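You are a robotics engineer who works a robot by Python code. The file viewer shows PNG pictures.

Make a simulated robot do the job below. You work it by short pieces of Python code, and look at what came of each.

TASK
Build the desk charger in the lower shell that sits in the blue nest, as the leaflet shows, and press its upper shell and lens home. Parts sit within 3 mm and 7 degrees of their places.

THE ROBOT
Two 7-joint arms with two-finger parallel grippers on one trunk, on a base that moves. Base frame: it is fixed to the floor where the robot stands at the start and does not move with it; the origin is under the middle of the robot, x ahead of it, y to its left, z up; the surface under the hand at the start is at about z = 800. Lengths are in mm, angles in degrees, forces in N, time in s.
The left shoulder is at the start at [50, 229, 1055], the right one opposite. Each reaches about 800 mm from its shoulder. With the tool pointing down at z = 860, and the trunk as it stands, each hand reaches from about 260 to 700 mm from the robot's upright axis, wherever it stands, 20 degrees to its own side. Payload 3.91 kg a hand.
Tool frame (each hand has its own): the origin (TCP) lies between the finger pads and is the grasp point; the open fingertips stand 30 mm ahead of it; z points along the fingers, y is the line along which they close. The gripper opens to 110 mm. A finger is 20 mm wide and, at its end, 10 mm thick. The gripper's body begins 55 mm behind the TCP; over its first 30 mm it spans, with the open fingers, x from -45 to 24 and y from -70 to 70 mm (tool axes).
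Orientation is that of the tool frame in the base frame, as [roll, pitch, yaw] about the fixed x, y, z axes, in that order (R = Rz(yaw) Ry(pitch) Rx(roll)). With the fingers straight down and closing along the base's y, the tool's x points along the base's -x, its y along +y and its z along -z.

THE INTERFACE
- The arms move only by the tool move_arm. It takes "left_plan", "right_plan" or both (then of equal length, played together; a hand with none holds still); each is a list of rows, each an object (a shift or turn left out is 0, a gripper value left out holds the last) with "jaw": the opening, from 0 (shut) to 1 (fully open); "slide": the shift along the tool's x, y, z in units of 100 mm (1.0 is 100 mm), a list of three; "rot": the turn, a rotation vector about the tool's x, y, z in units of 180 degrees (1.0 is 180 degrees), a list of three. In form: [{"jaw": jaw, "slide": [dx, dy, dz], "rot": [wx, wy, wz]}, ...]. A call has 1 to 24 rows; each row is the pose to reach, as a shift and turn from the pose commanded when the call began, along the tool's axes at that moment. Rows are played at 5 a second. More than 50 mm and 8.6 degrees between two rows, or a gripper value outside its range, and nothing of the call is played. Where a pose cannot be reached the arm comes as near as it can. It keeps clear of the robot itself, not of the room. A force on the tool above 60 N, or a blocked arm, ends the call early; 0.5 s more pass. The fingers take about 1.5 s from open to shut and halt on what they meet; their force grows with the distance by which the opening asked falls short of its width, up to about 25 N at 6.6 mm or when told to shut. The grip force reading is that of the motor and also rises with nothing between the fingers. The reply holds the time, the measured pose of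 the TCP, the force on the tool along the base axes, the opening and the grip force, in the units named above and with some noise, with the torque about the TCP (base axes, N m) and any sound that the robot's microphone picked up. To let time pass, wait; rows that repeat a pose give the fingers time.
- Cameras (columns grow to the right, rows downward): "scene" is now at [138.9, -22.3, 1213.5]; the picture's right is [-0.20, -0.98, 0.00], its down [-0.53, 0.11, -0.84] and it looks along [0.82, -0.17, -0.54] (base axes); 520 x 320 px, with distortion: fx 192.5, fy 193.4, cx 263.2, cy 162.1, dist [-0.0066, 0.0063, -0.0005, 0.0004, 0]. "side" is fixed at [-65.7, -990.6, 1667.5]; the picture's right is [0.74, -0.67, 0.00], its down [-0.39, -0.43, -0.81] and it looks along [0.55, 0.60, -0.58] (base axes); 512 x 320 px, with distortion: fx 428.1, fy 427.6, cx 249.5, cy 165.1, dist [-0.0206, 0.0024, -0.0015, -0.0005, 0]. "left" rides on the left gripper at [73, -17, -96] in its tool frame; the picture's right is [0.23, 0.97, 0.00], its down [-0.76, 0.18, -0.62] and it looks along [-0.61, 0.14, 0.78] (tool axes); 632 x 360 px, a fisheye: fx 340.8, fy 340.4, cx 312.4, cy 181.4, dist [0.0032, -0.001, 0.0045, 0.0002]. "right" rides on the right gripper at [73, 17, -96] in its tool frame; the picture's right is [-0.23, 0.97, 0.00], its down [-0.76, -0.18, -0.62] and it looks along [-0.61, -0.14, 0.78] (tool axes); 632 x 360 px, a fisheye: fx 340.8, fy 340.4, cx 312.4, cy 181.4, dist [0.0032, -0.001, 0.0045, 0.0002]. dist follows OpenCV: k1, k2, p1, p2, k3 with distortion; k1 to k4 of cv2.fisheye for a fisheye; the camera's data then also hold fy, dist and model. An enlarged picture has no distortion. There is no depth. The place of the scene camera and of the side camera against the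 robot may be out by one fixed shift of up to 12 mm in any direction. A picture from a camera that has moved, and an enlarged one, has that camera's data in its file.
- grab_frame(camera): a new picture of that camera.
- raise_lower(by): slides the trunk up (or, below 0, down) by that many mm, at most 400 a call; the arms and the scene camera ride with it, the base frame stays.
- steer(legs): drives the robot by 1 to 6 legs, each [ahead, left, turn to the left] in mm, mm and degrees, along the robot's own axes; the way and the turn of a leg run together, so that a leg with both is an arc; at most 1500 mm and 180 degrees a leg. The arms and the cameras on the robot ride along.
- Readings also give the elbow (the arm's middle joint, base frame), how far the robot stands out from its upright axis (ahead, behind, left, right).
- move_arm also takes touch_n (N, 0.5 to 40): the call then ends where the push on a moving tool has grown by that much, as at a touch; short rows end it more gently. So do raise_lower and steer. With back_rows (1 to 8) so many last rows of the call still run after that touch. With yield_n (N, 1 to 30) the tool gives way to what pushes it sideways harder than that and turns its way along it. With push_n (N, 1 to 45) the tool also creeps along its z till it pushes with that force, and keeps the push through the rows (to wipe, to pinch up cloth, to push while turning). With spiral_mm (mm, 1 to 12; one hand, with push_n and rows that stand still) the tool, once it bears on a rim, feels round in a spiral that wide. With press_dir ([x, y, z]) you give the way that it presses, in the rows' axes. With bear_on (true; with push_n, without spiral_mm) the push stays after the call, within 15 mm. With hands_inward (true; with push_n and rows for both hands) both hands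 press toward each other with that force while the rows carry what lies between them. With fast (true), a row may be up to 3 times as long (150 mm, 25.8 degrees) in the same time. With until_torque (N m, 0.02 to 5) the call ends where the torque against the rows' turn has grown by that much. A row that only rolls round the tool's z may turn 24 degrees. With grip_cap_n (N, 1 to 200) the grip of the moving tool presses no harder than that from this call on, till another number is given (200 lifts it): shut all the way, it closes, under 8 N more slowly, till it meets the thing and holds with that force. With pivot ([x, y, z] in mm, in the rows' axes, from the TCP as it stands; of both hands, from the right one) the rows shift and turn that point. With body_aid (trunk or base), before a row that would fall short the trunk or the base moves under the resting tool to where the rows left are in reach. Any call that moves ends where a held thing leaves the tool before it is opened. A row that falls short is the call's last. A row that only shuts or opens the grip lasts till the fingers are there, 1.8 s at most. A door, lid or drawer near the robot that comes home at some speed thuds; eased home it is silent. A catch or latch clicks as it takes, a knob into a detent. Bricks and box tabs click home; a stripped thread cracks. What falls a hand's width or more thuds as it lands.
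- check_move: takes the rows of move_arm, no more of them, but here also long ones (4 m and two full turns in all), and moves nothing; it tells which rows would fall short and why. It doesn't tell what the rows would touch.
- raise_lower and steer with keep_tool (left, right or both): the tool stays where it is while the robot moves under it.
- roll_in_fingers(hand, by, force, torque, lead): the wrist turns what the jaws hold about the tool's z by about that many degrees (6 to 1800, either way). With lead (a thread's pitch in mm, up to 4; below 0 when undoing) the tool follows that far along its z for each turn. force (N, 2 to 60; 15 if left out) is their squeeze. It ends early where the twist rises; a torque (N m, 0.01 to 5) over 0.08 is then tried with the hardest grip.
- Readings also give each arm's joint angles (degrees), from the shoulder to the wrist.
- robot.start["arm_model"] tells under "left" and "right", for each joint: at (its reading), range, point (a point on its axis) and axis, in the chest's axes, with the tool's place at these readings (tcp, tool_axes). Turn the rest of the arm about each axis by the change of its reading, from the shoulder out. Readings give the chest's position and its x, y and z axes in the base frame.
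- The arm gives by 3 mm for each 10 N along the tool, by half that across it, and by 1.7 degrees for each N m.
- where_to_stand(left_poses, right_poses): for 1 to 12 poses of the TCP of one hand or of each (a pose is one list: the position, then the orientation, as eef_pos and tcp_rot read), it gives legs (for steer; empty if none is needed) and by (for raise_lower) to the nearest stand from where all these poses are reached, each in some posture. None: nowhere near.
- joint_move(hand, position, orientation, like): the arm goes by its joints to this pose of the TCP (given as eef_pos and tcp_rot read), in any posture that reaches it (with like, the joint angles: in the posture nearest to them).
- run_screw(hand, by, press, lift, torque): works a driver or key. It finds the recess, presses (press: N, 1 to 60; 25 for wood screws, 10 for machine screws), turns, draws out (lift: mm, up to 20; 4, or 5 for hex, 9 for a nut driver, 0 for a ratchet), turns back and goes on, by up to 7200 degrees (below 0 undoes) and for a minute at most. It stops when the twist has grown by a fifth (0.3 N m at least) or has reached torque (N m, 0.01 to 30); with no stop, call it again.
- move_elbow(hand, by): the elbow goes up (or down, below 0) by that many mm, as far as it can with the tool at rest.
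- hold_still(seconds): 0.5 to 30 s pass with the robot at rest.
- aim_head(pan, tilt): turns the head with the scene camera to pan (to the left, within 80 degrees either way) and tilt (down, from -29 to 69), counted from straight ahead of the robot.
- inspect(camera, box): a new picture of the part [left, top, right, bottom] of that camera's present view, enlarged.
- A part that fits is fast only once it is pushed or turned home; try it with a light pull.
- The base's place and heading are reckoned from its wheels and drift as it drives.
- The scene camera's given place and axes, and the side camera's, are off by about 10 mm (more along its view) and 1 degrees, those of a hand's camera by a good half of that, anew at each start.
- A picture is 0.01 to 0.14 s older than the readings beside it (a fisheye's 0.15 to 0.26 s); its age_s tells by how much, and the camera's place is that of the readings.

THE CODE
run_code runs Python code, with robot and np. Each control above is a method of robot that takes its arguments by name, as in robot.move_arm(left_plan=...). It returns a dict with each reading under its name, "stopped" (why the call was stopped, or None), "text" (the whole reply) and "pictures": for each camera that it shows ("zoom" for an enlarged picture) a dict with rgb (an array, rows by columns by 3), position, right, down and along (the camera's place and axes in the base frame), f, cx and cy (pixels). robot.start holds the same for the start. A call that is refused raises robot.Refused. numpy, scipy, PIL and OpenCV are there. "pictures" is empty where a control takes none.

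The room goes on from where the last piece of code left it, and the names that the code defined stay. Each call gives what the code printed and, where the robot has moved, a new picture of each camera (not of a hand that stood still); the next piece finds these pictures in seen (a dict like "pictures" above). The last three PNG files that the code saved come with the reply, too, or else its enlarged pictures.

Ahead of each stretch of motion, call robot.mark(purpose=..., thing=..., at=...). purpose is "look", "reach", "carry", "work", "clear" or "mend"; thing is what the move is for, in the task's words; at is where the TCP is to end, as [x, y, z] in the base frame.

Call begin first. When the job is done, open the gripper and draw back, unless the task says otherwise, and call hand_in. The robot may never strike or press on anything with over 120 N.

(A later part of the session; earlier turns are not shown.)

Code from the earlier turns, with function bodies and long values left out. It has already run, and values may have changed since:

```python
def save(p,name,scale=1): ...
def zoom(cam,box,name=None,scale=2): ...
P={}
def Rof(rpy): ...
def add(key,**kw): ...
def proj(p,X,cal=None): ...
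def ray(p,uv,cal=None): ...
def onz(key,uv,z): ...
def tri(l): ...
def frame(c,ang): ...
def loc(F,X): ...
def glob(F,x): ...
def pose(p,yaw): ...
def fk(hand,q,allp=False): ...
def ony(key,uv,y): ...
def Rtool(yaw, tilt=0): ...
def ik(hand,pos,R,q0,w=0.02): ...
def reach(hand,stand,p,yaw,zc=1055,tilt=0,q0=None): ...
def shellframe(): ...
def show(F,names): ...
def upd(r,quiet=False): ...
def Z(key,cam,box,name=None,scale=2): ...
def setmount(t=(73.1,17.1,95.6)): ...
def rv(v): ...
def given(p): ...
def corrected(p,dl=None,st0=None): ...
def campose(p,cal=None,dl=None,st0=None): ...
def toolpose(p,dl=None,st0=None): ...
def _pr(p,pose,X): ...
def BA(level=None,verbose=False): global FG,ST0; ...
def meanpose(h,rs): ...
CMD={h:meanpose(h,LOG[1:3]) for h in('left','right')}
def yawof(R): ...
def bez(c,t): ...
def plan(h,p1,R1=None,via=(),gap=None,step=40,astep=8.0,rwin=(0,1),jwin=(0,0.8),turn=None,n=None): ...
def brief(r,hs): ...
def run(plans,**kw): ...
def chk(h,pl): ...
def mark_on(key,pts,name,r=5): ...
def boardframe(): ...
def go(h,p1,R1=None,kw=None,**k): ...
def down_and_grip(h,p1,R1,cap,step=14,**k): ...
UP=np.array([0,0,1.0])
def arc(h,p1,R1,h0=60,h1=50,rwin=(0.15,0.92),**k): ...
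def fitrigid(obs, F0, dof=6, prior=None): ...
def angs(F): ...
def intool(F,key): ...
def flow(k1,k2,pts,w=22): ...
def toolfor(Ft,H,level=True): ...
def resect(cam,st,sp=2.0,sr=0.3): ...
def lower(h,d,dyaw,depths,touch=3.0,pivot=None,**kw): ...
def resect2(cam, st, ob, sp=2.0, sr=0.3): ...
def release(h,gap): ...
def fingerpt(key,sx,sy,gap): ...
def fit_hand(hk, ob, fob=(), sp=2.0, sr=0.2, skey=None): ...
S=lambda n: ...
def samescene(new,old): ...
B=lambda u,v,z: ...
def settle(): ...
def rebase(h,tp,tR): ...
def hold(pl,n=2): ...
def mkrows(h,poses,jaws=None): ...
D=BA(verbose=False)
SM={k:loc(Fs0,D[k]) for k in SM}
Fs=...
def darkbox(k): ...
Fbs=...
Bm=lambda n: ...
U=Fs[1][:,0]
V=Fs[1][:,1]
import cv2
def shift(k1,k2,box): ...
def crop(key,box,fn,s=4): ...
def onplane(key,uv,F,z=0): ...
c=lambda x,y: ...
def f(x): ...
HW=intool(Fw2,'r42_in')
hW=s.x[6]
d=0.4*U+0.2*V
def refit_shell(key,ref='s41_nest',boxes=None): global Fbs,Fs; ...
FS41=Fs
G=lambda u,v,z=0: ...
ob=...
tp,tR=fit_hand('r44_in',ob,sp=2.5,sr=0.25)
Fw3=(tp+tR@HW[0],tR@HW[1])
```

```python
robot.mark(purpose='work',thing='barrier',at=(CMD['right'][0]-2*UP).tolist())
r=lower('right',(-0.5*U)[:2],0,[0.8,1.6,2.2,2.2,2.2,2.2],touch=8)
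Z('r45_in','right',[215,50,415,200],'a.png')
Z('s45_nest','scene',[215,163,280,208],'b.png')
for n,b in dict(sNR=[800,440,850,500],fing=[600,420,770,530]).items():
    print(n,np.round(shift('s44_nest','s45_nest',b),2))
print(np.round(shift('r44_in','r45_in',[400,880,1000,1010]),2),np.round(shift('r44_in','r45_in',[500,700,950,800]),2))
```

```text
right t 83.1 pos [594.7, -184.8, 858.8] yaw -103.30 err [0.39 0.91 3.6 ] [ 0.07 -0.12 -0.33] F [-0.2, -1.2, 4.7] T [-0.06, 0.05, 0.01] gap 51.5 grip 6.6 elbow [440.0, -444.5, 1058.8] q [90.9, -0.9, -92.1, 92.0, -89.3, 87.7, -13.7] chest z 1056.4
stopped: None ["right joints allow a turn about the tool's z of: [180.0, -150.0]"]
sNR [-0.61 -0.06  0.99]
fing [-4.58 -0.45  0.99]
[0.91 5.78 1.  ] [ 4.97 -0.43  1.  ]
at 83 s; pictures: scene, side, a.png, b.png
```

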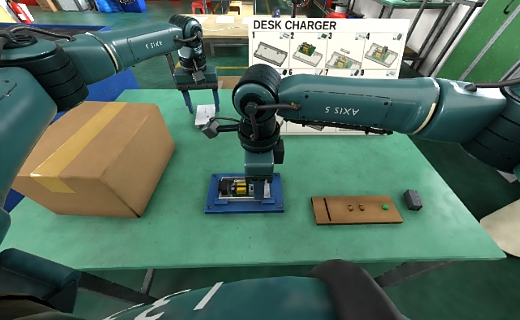

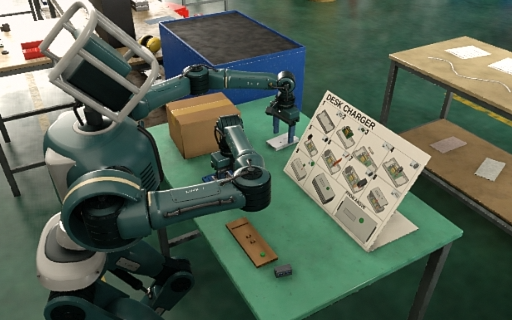

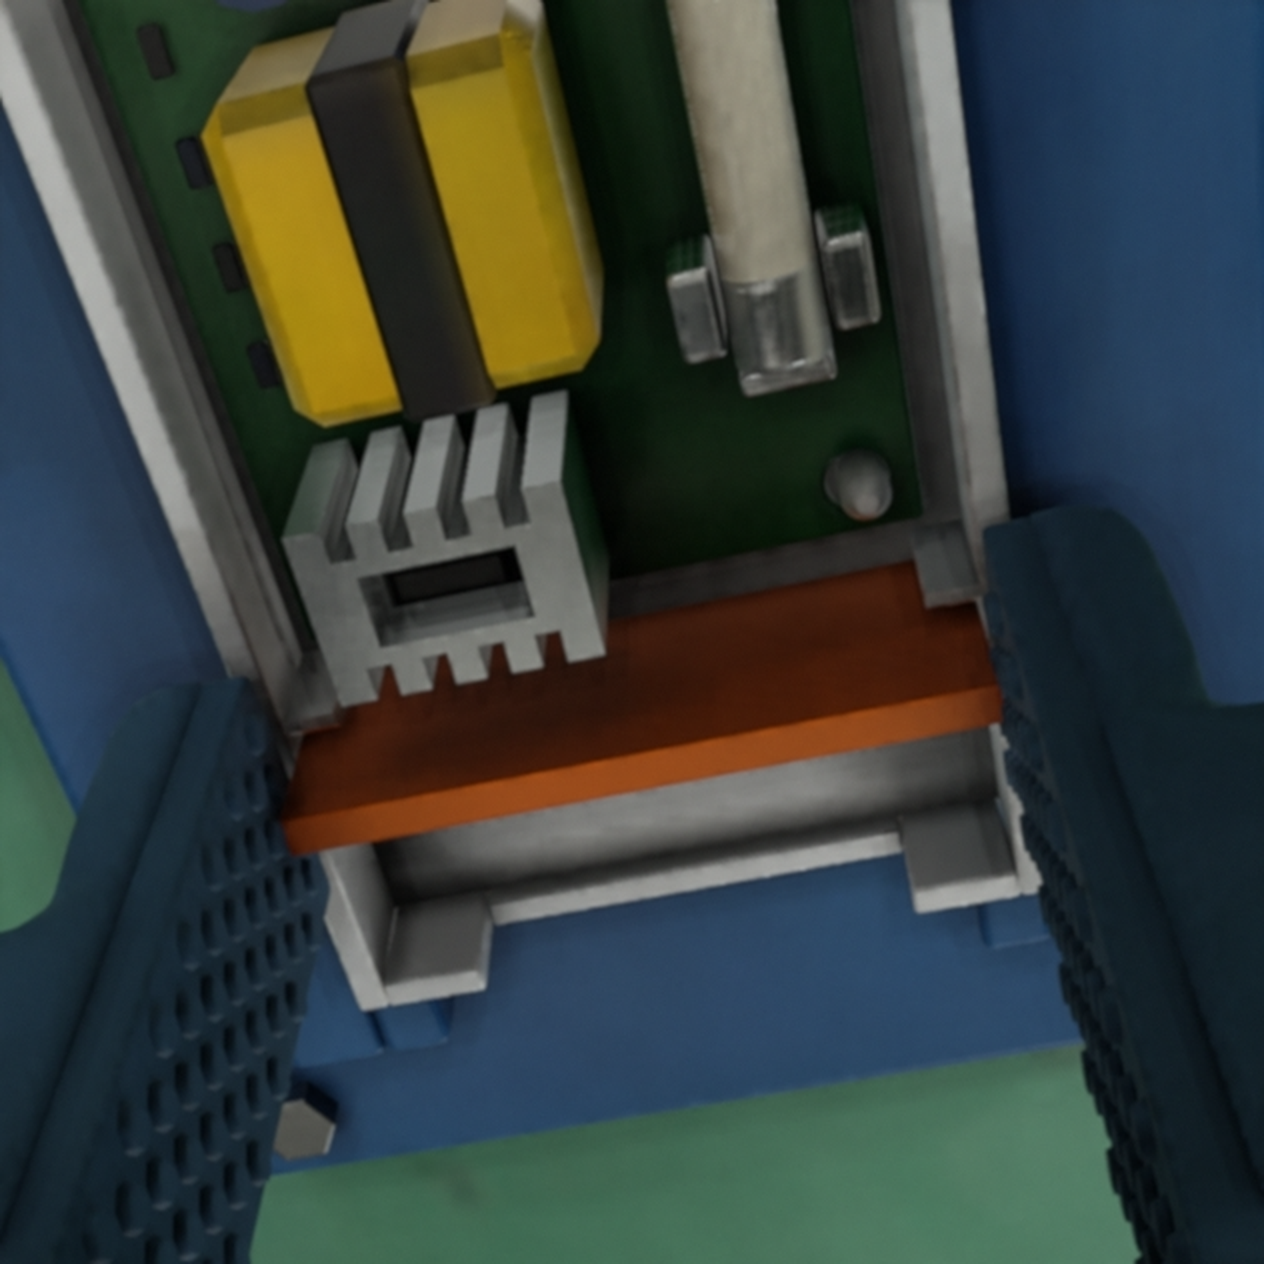

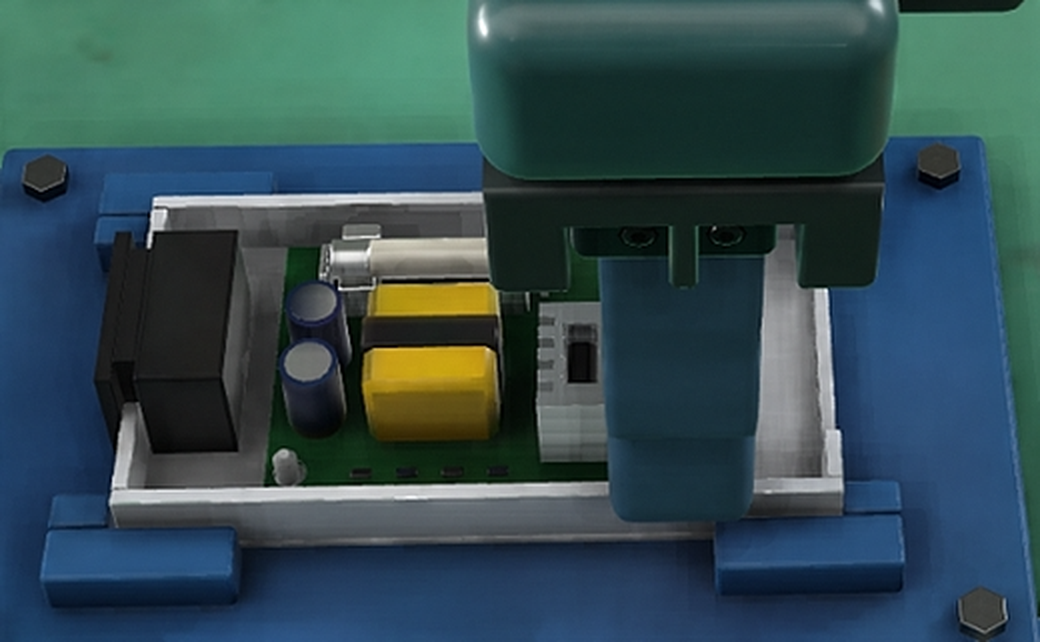

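```python
samescene('s45_nest','s34_nest'); refit_shell('s45_nest')
def onv(key,uv,F,v,ax=1):
    o,d=ray(P[key],uv); o2=loc(F,o); d2=F[1].T@d
    return o2+d2*(v-o2[ax])/d2[ax]
print('rib bottom',onv('s41_nest',(620+235/5-.4,170+457/5-.4),FS41,22.3),onv('s41_nest',(620+357/5-.4,170+455/5-.4),FS41,22.3),onv('s41_nest',(620+182/5-.4,170+459/5-.4),FS41,22.3),'floor/wall',onv('s41_nest',(620+700/5-.4,170+350/5-.4),FS41,26.45))
print('sill',onv('s41_nest',(620+990/5-.4,170+520/5-.4),FS41,18.0))
ob=[('r45_in',G(54.85,-28.87),(365,1010)),('r45_in',G(54.85,17.97),(919,913)),('r45_in',G(54.85,-17.97),(487,988)),('r45_in',G(28.2,22.4),(927,608)),('r45_in',G(28.2,-22.4),(341,725)),('r45_in',S('pFR'),(867,504))]
tp,tR=fit_hand('r45_in',ob,sp=2.5,sr=0.25)
Fw3=(tp+tR@HW[0],tR@HW[1]); print(tp,angs((tp,tR)),yawof(tR))
for X in [[0,0,0],[0,-25.95,-hW],[0,25.95,-hW]]: print(loc(Fs,glob(Fw3,X)))
for z in (-11,-12,-12.4,-13): print(z,onplane('r45_in',(915,562),Fs,z),onplane('r45_in',(610,618),Fs,z))
crop('r45_in',(800,440,1020,660),'a.png',5)
Z('d45_nest','side',[195,165,235,200],'b.png')
```

```text
fit res [-0.1 -0.   0.  -0.1  0.1  0.1]
shell moved [ 0.32 -0.14  0.  ] [   0.      0.   -103.23]
rib bottom [ 28.83  22.3  -10.7 ] [ 32.86  22.3  -10.69] [ 27.07  22.3  -10.77] floor/wall [ 44.33  26.45 -10.72]
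sill [53.57 18.   -8.93]
hand ('right', 45) [-0.26 -1.8   0.04  0.2  -0.08 -0.08] res [-0.6 -0.4 -0.5 -0.8  1.1 -0.4  1.2  0.  -1.1  0.4 -0.2  0.9]
[ 594.22 -184.19  858.5 ] [179.92  -0.39  76.69] -103.3138440034806
[31.11  0.   10.29]
[ 30.72 -25.94 -10.73]
[ 31.06  25.96 -10.72]
-11 [ 29.88  22.28 -11.  ] [ 29.37  -1.8  -11.  ]
-12 [ 30.38  22.32 -12.  ] [ 29.87  -1.93 -12.  ]
-12.4 [ 30.58  22.33 -12.4 ] [ 30.07  -1.99 -12.4 ]
-13 [ 30.88  22.35 -13.  ] [ 30.36  -2.07 -13.  ]
at 83 s; pictures: a.png, b.png
```

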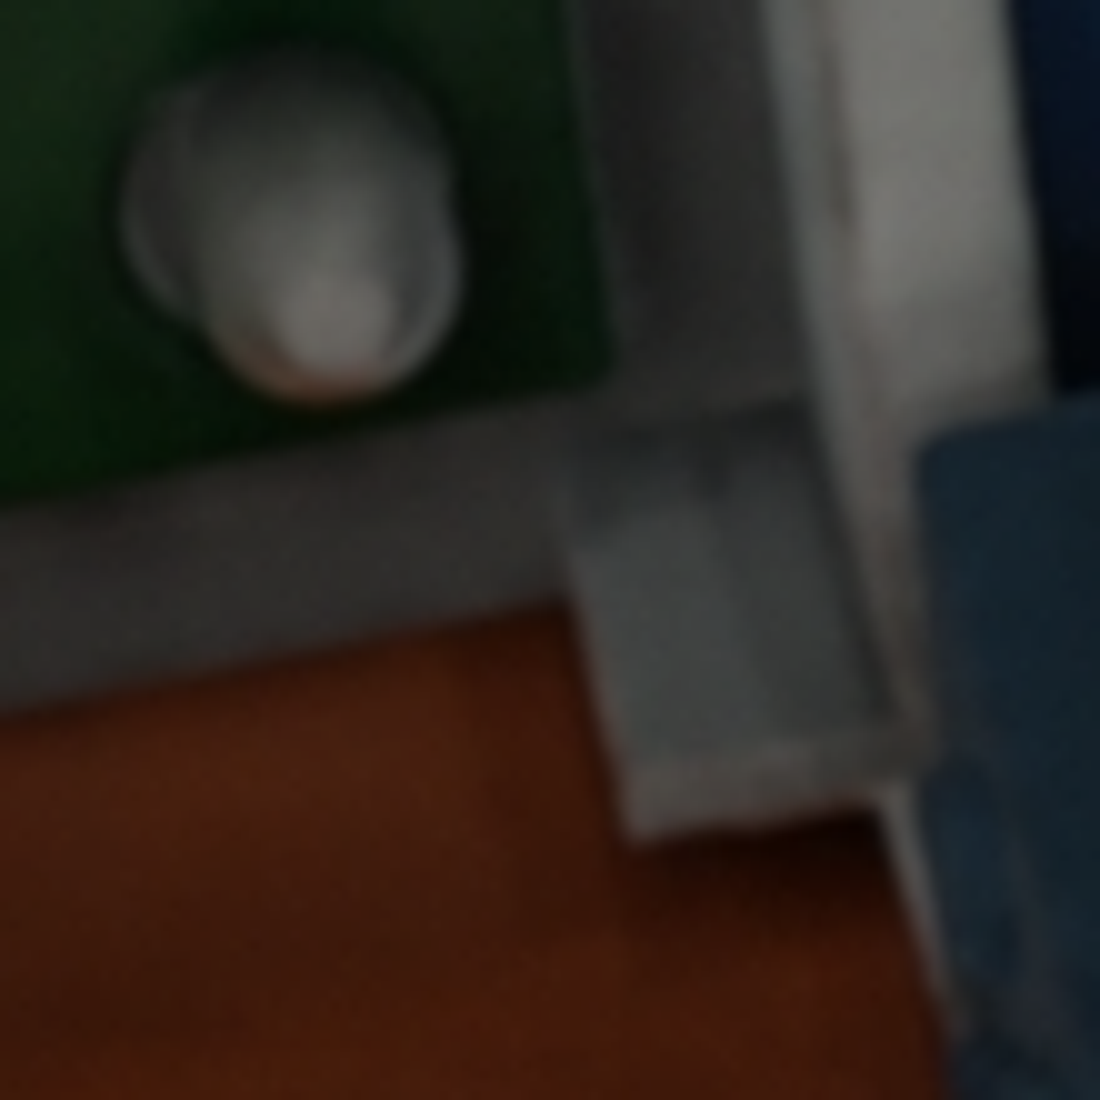

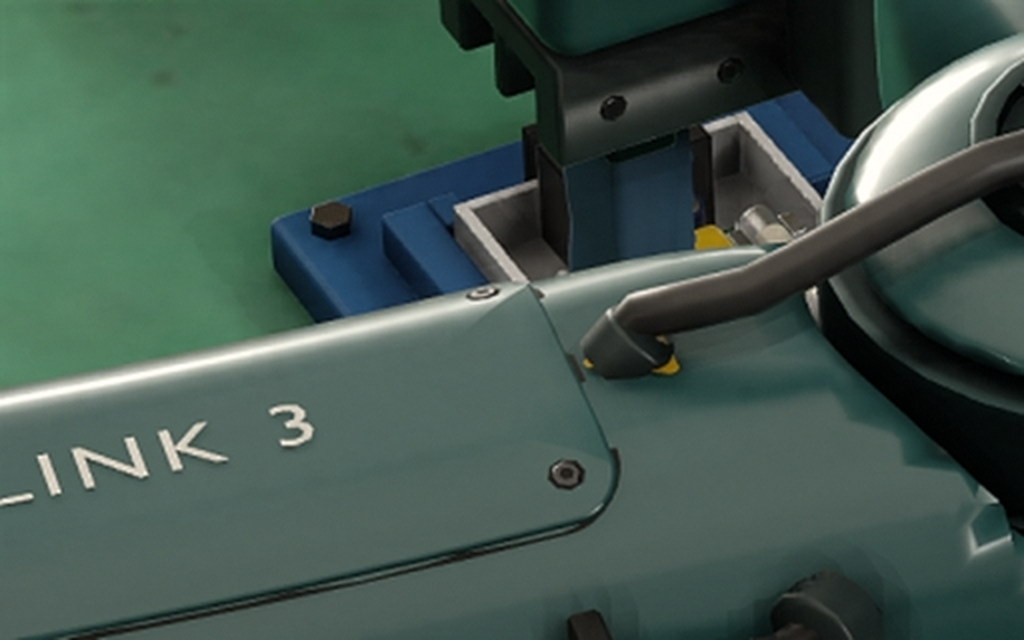

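```python
Z('s45_usb','scene',[392,182,436,218],'a.png')
Z('d45_usb','side',[262,254,306,286],'b.png')
samescene('s45_usb','s34_nest')
for n in ['uNL','uFL','uFR','uNR','uNRb','ubF','ubN','ufF','ufN']: print(n,D[n],proj(P['s45_usb'],D[n]),proj(P['d45_usb'],D[n]))
```

```text
uNL [ 469.72 -494.71  820.27] [516.33 409.95] [314.3  260.24]
uFL [ 507.13 -513.28  820.24] [413.04 124.6 ] [624.32 190.66]
uFR [ 498.93 -530.3   820.24] [572.54 149.17] [678.05 300.85]
uNR [ 461.26 -511.7   820.24] [688.6  439.84] [362.53 373.51]
uNRb [ 461.25 -511.82  800.05] [586.15 521.71] [357.59 480.81]
ubF [ 501.43 -525.05  820.24] [523.33 141.78] [661.17 266.7 ]
ubN [ 464.07 -506.47  820.53] [635.4  427.95] [348.75 335.94]
ufF [ 499.86 -528.24  820.24] [553.5  146.64] [671.09 287.64]
ufN [ 462.2  -509.51  820.46] [668.38 436.2 ] [355.43 358.24]
at 83 s; pictures: a.png, b.png
```

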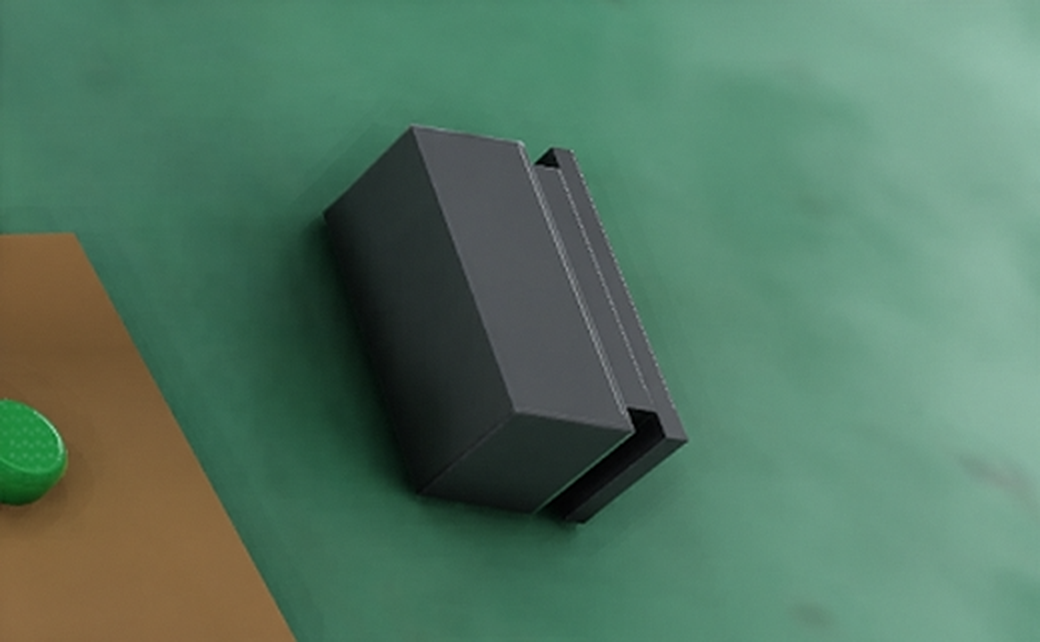

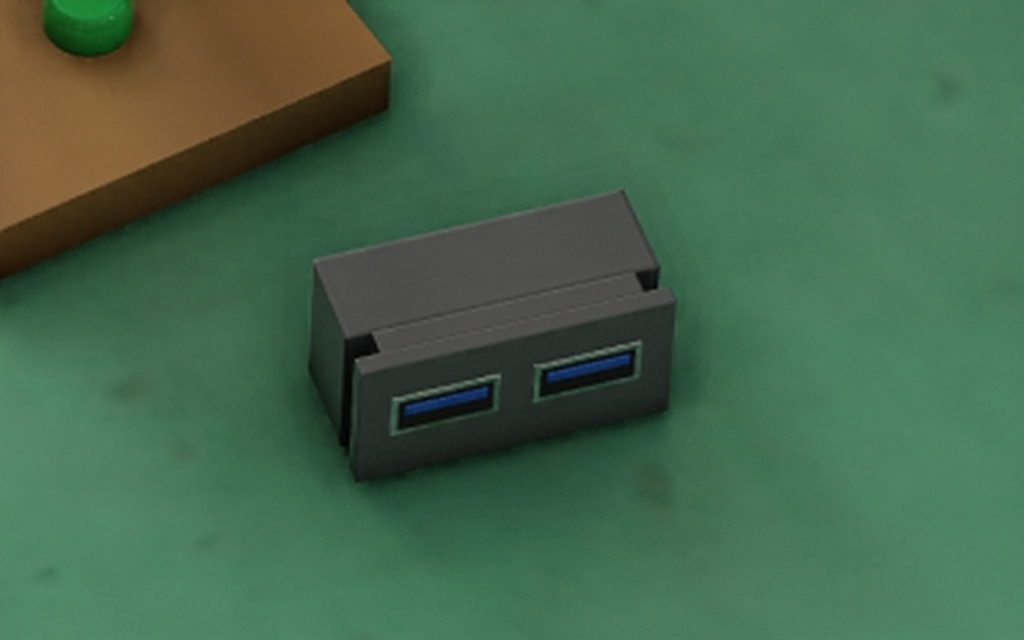

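```python
cu=np.mean([D[n] for n in ['uNL','uFL','uFR','uNR']],0)
ax=(D['uFL']+D['uFR']-D['uNL']-D['uNR'])/2; yu=np.degrees(np.arctan2(ax[1],ax[0]))-90
Fu=(cu,rv([0,0,yu])); Ru=Rtool(yu); gu=cu+UP*22.7; hu=gu+UP*16
print(cu,yu,[loc(Fu,D[n]) for n in ['uNL','uFL','uFR','uNR','ubF','ufF','ubN','ufN','uNRb']])
p,R=CMD['right']
robot.mark(purpose='clear',thing='barrier',at=(p+UP*18).tolist())
r=run({'right':([(p+UP*2,R),(p+UP*2,R),(p+UP*8,R),(p+UP*18,R)],[None,58/110,None,None])})
pl=arc('right',hu,Ru,h0=35,h1=45,gap=54,step=42,jwin=(0.2,0.8))
for p,R in pl[0]: print(p,round(yawof(R),1))
t=robot.check_move(right_plan=mkrows('right',pl[0]+[(gu,Ru)],None))['text']; print(t)
if t.startswith('every row'):
    robot.mark(purpose='reach',thing='USB block',at=gu.tolist())
    r=run({'right':hold(pl,2)})
    Z('r47_in','right',[215,50,415,200],'a.png')
    Z('s47_nest','scene',[215,163,280,208],'b.png')
    Z('s47_usb','scene',[385,175,445,220],'c.png')
```

```text
[ 484.26 -512.5   820.25] -116.34124452598931 [array([ -9.49, -20.92,   0.02]), array([-9.44, 20.84, -0.01]), array([ 9.44, 21.05, -0.01]), array([  9.49, -20.97,  -0.  ]), array([ 3.63, 20.96, -0.01]), array([ 7.18, 20.96, -0.01]), array([  3.55, -20.77,   0.28]), array([  7.11, -21.1 ,   0.21]), array([  9.6 , -20.93, -20.19])]
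right t 84.7 pos [594.7, -183.0, 875.3] yaw -103.30 err [0.39 2.71 2.1 ] [ 0.05 -0.22 -0.33] F [-0.2, -0.3, -0.6] T [0.01, 0.01, 0.01] gap 57.6 grip 0.1 elbow [440.0, -443.9, 1066.3] q [92.3, -0.9, -90.6, 92.1, -87.8, 89.1, -13.6] chest z 1056.4
stopped: None ["right joints allow a turn about the tool's z of: [210.0, -150.0]"]
[ 589.68 -199.48  884.39] -103.0
[ 581.16 -224.78  890.36] -103.5
[ 570.49 -256.46  894.07] -105.1
[ 558.34 -292.52  896.05] -106.7
[ 545.33 -331.17  896.42] -108.3
[ 532.03 -370.65  895.23] -109.8
[ 519.04 -409.21  892.45] -111.4
[ 506.97 -445.08  888.  ] -113.0
[ 496.43 -476.37  881.65] -114.6
[ 488.18 -500.84  872.69] -116.2
[ 484.26 -512.5   858.95] -116.3
every row is in reach
right t 88.0 pos [484.3, -509.3, 860.9] yaw -116.30 err [0.04 3.2  1.95] [ 0.31 -0.04  0.04] F [-1.0, -0.1, 0.5] T [-0.02, -0.02, -0.02] gap 55.7 grip 0.2 elbow [203.6, -618.2, 1055.6] q [89.4, 56.1, -90.6, 110.6, -90.4, 88.8, -39.0] chest z 1057.0
stopped: None ["right joints allow a turn about the tool's z of: [210.0, -130.0]"]
at 88 s; pictures: scene, right, side, a.png, b.png, c.png
```

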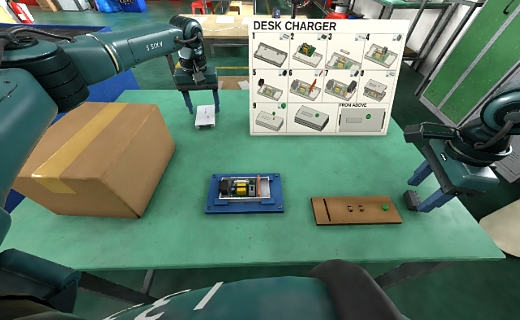

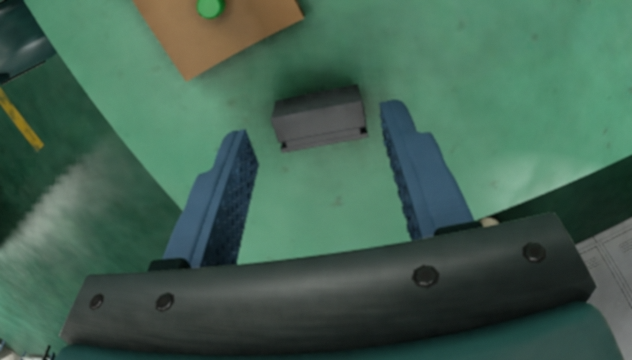

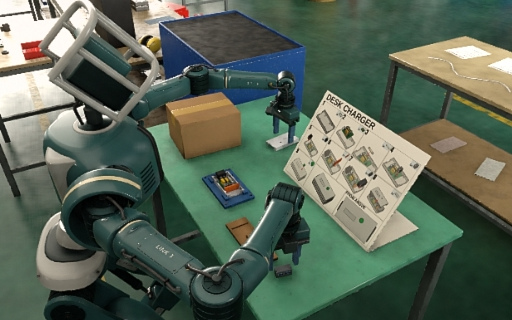

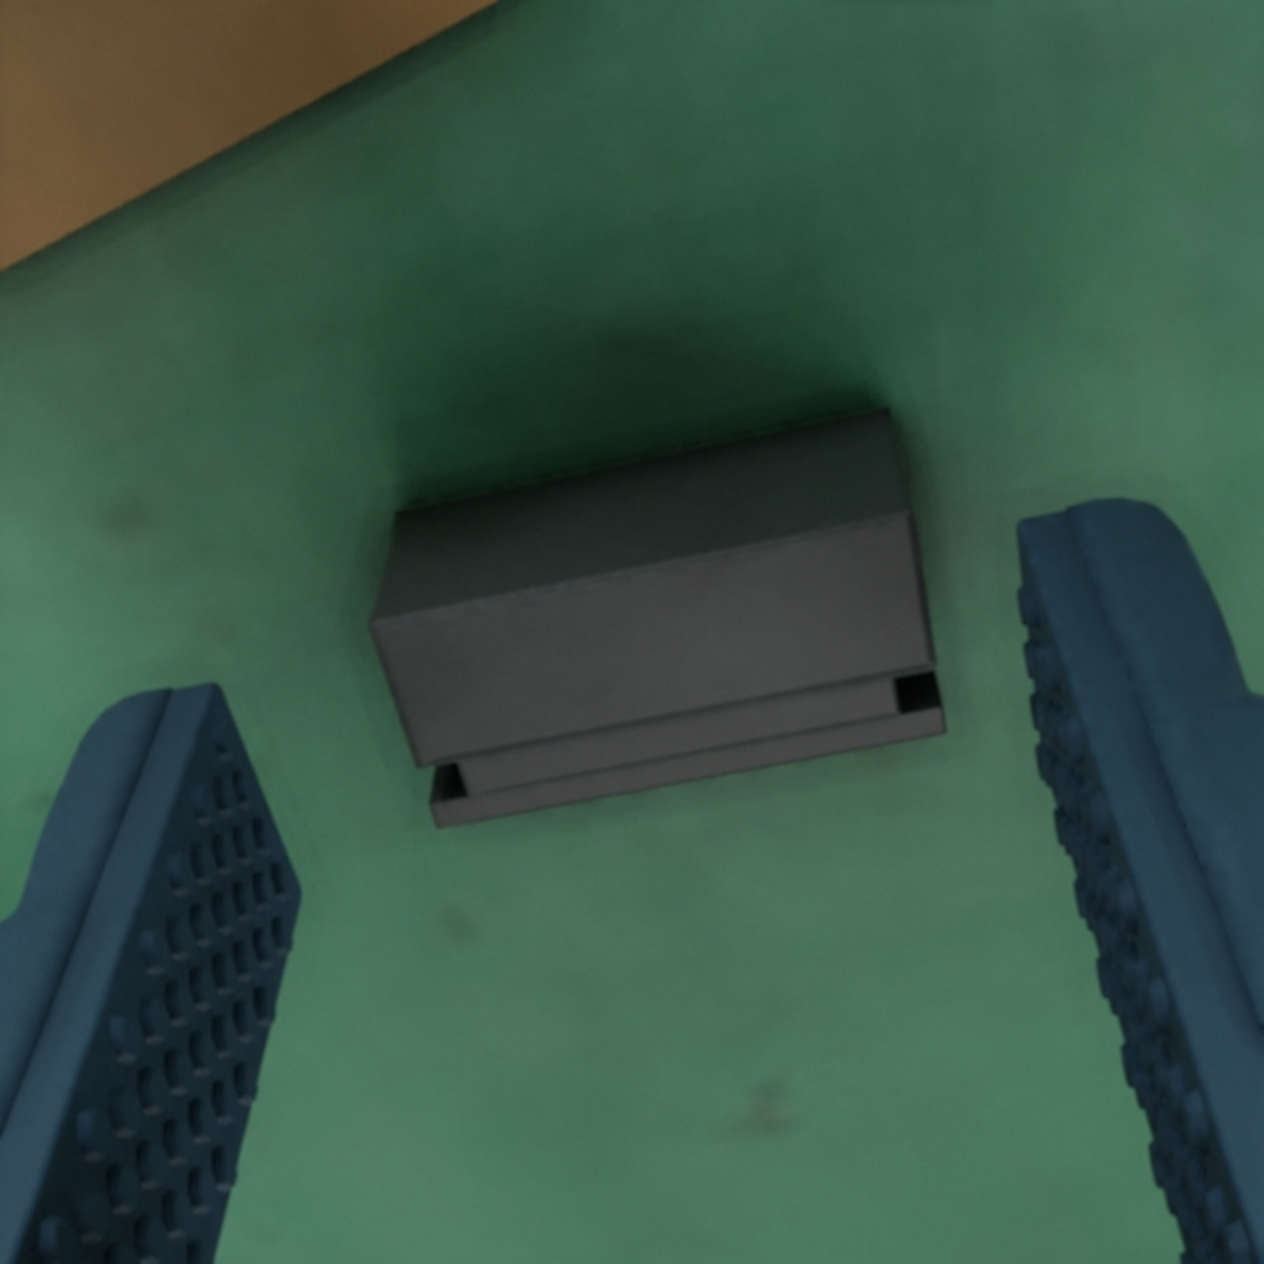

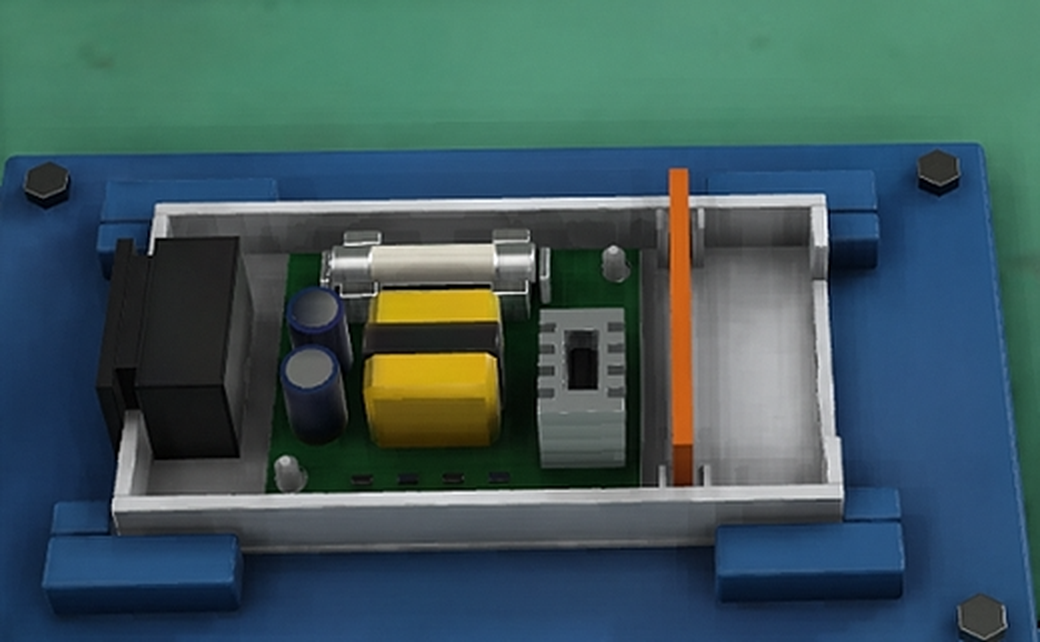

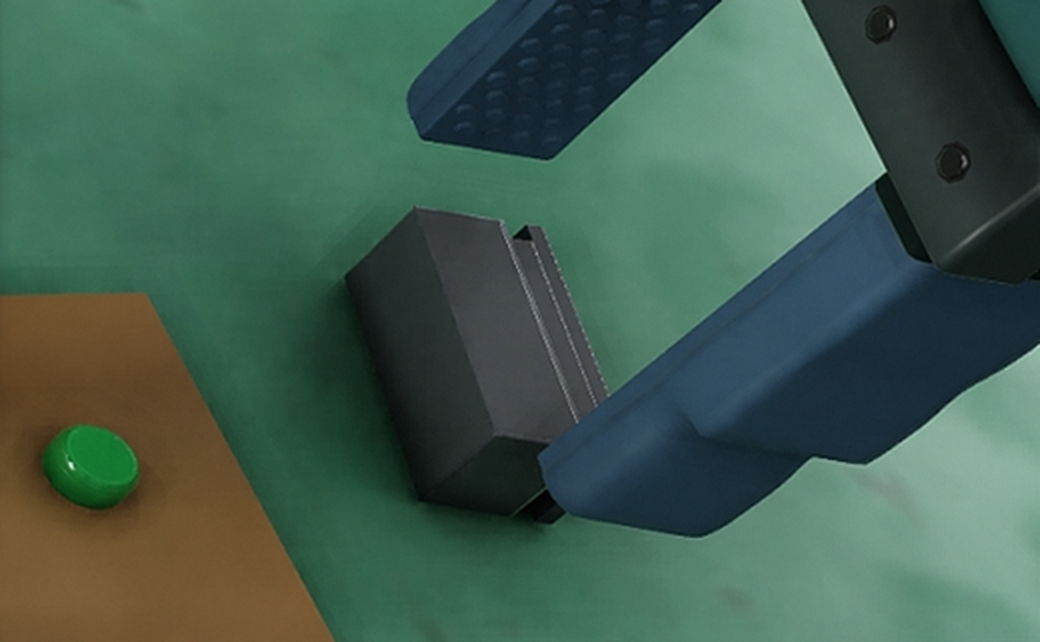

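```python
def shift(k1,k2,box,init=(0,0)):
    a=cv2.cvtColor(P[k1]['rgb'],cv2.COLOR_RGB2GRAY).astype(np.float32); b=cv2.cvtColor(P[k2]['rgb'],cv2.COLOR_RGB2GRAY).astype(np.float32)
    x0,y0,x1,y1=[int(v/2) for v in box]; t=a[y0:y1,x0:x1]
    X0,Y0=max(x0-12,0),max(y0-12,0); m=cv2.matchTemplate(b[Y0:y1+12,X0:x1+12],t,cv2.TM_CCOEFF_NORMED); _,_,_,(mx,my)=cv2.minMaxLoc(m)
    W=np.eye(2,3,dtype=np.float32); W[0,2]=X0+mx; W[1,2]=Y0+my
    cc,W=cv2.findTransformECC(t,b,W,cv2.MOTION_TRANSLATION,(3,200,1e-7),None,3)
    return 2*(W[0,2]-x0),2*(W[1,2]-y0),cc
BOLT=dict(bFL=[15,148,80,205],bFR=[905,130,975,200],bNR=[945,576,1020,630])
def scene_from_bolts(key,extra=(),bolts=BOLT):
    ob=[(key,D[n],proj(P['s41_nest'],D[n])+np.array(shift('s41_nest',key,b)[:2])) for n,b in bolts.items()]
    resect2('scene',P[key]['st'],ob+list(extra),2.0,0.3)
def refit_shell(key,boxes=None):
    global Fs,Fbs
    boxes=boxes or dict(sNR=[800,440,850,500],sFL=[140,185,200,225],sNL=[100,470,150,510],sFR=[790,175,835,225])
    obs=[(key,SM[n],proj(P['s41_nest'],glob(FS41,SM[n]))+np.array(shift('s41_nest',key,b)[:2])) for n,b in boxes.items()]
    Fn=fitrigid(obs,FS41,3)
    rel=(loc(Fs,Fbs[0]),Fs[1].T@Fbs[1]); Fs=Fn; Fbs=(glob(Fs,rel[0]),Fs[1]@rel[1])
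    print('shell moved',loc(FS41,Fs[0]),angs(Fs))
scene_from_bolts('s47_nest',[('s47_usb',D['uFL'],(416,207)),('s47_usb',D['uNL'],(496,436)),('s47_usb',D['uFR'],(541,227)),('s47_usb',D['tFR'],(147,294))])
refit_shell('s47_nest')
UM=dict(uNL=[-9.48,-20.95,0],uFL=[-9.48,20.95,0],uFR=[9.48,20.95,0],uNR=[9.48,-20.95,0],bN=[-9.48,-20.95,-20.3],bF=[-9.48,20.95,-20.3])
obU=dict(uNL=(370,624),uFL=(912,511),uFR=(946,733),uNR=(437,828),bN=(397,514),bF=(890,408))
tp,tR=fit_hand('r47_in',[('r47_in',glob(Fu,UM[n]),uv) for n,uv in obU.items()],[('s47_usb',1,1,55.7,(421,138)),('s47_usb',-1,1,55.7,(551,159))],sp=2.5,sr=0.25)
print(tp,angs((tp,tR)),yawof(tR),tR.T@(cu-tp))
Z('r47_lens','right',[160,0,320,90],'a.png')
```

```text
resect scene 47 [ 0.21 -0.03 -0.1  -0.04  0.03  0.04] res [ 0.  -0.4  0.2  0.3  0.1  0.4 -0.6  0.2  0.6 -0.5  0.9  0.  -1.4  0. ]
fit res [ 0.1 -0.1 -0.2 -0.3  0.   0.1 -0.   0.2]
shell moved [ 0.34 -0.02  0.  ] [   0.      0.   -103.13]
hand ('right', 47) [ 0.72  0.26 -0.95  0.18 -0.04  0.02] res [-0.7  0.4  0.6  1.   0.1 -0.5  0.6 -0.2  0.1 -0.6 -0.8 -0.1  0.1 -0.1  0.3  0.2]
[ 483.83 -510.    859.82] [-179.89   -0.54   63.58] -116.42166939946321 [-2.42  1.58 39.55]
at 88 s; pictures: a.png
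```

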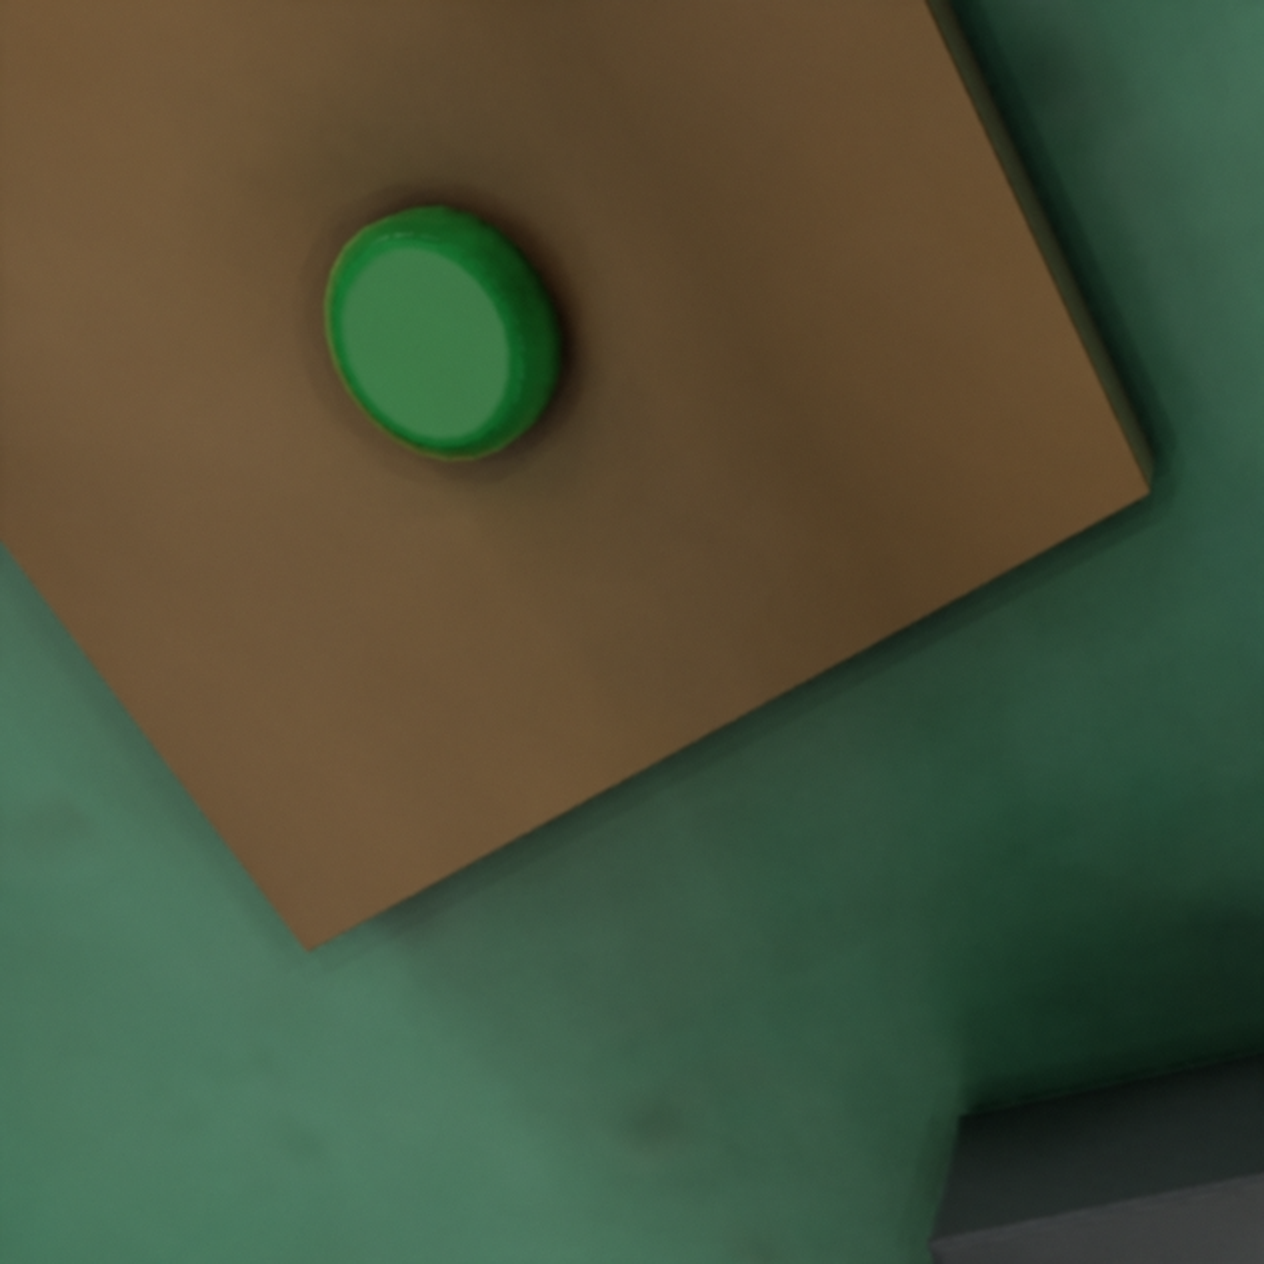

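```python
print(proj(P['r47_lens'],D['lens']),proj(P['r47_lens'],D['tFR']),proj(P['r47_lens'],D['tNR']),tri([('r47_lens',(426,345)),('s47_usb',(100,458))]) if False else '')
rebase('right',tp,tR)
r=down_and_grip('right',gu,Ru,10,step=9)
p,R=CMD['right']
robot.mark(purpose='carry',thing='USB block',at=G(48.3,0,47).tolist())
r=run({'right':([(p+UP*3,R),(p+UP*8,R),(p+UP*8,R),(p+UP*8,R)],None)})
Z('r49_in','right',[215,50,415,200],'a.png')
Z('s49_usb','scene',[385,175,445,220],'b.png')
Z('d49_usb','side',[262,244,312,286],'c.png')
```

```text
[422.74 347.53] [1142.57  494.84] [305.68 953.85] 
right t 90.1 pos [484.4, -513.0, 841.7] yaw -116.30 err [ 0.14 -0.5  -1.25] [0.36 0.05 0.04] F [-0.3, -0.3, 0.6] T [0.0, 0.01, 0.01] gap 42.1 grip 9.5 elbow [202.6, -617.5, 1046.6] q [87.4, 56.0, -91.5, 109.8, -92.3, 86.9, -39.6] chest z 1057.0
stopped: None ["right joints allow a turn about the tool's z of: [210.0, -130.0]"]
right t 91.0 pos [483.7, -512.3, 849.6] yaw -116.30 err [-0.56  0.2  -1.35] [0.36 0.05 0.04] F [-0.4, 0.1, -0.6] T [-0.04, 0.0, 0.0] gap 41.6 grip 10.2 elbow [201.2, -619.4, 1053.4] q [88.1, 56.2, -90.9, 110.1, -91.5, 87.8, -39.5] chest z 1057.0
stopped: None ["right joints allow a turn about the tool's z of: [210.0, -130.0]"]
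at 91 s; pictures: scene, right, side, a.png, b.png, c.png
```

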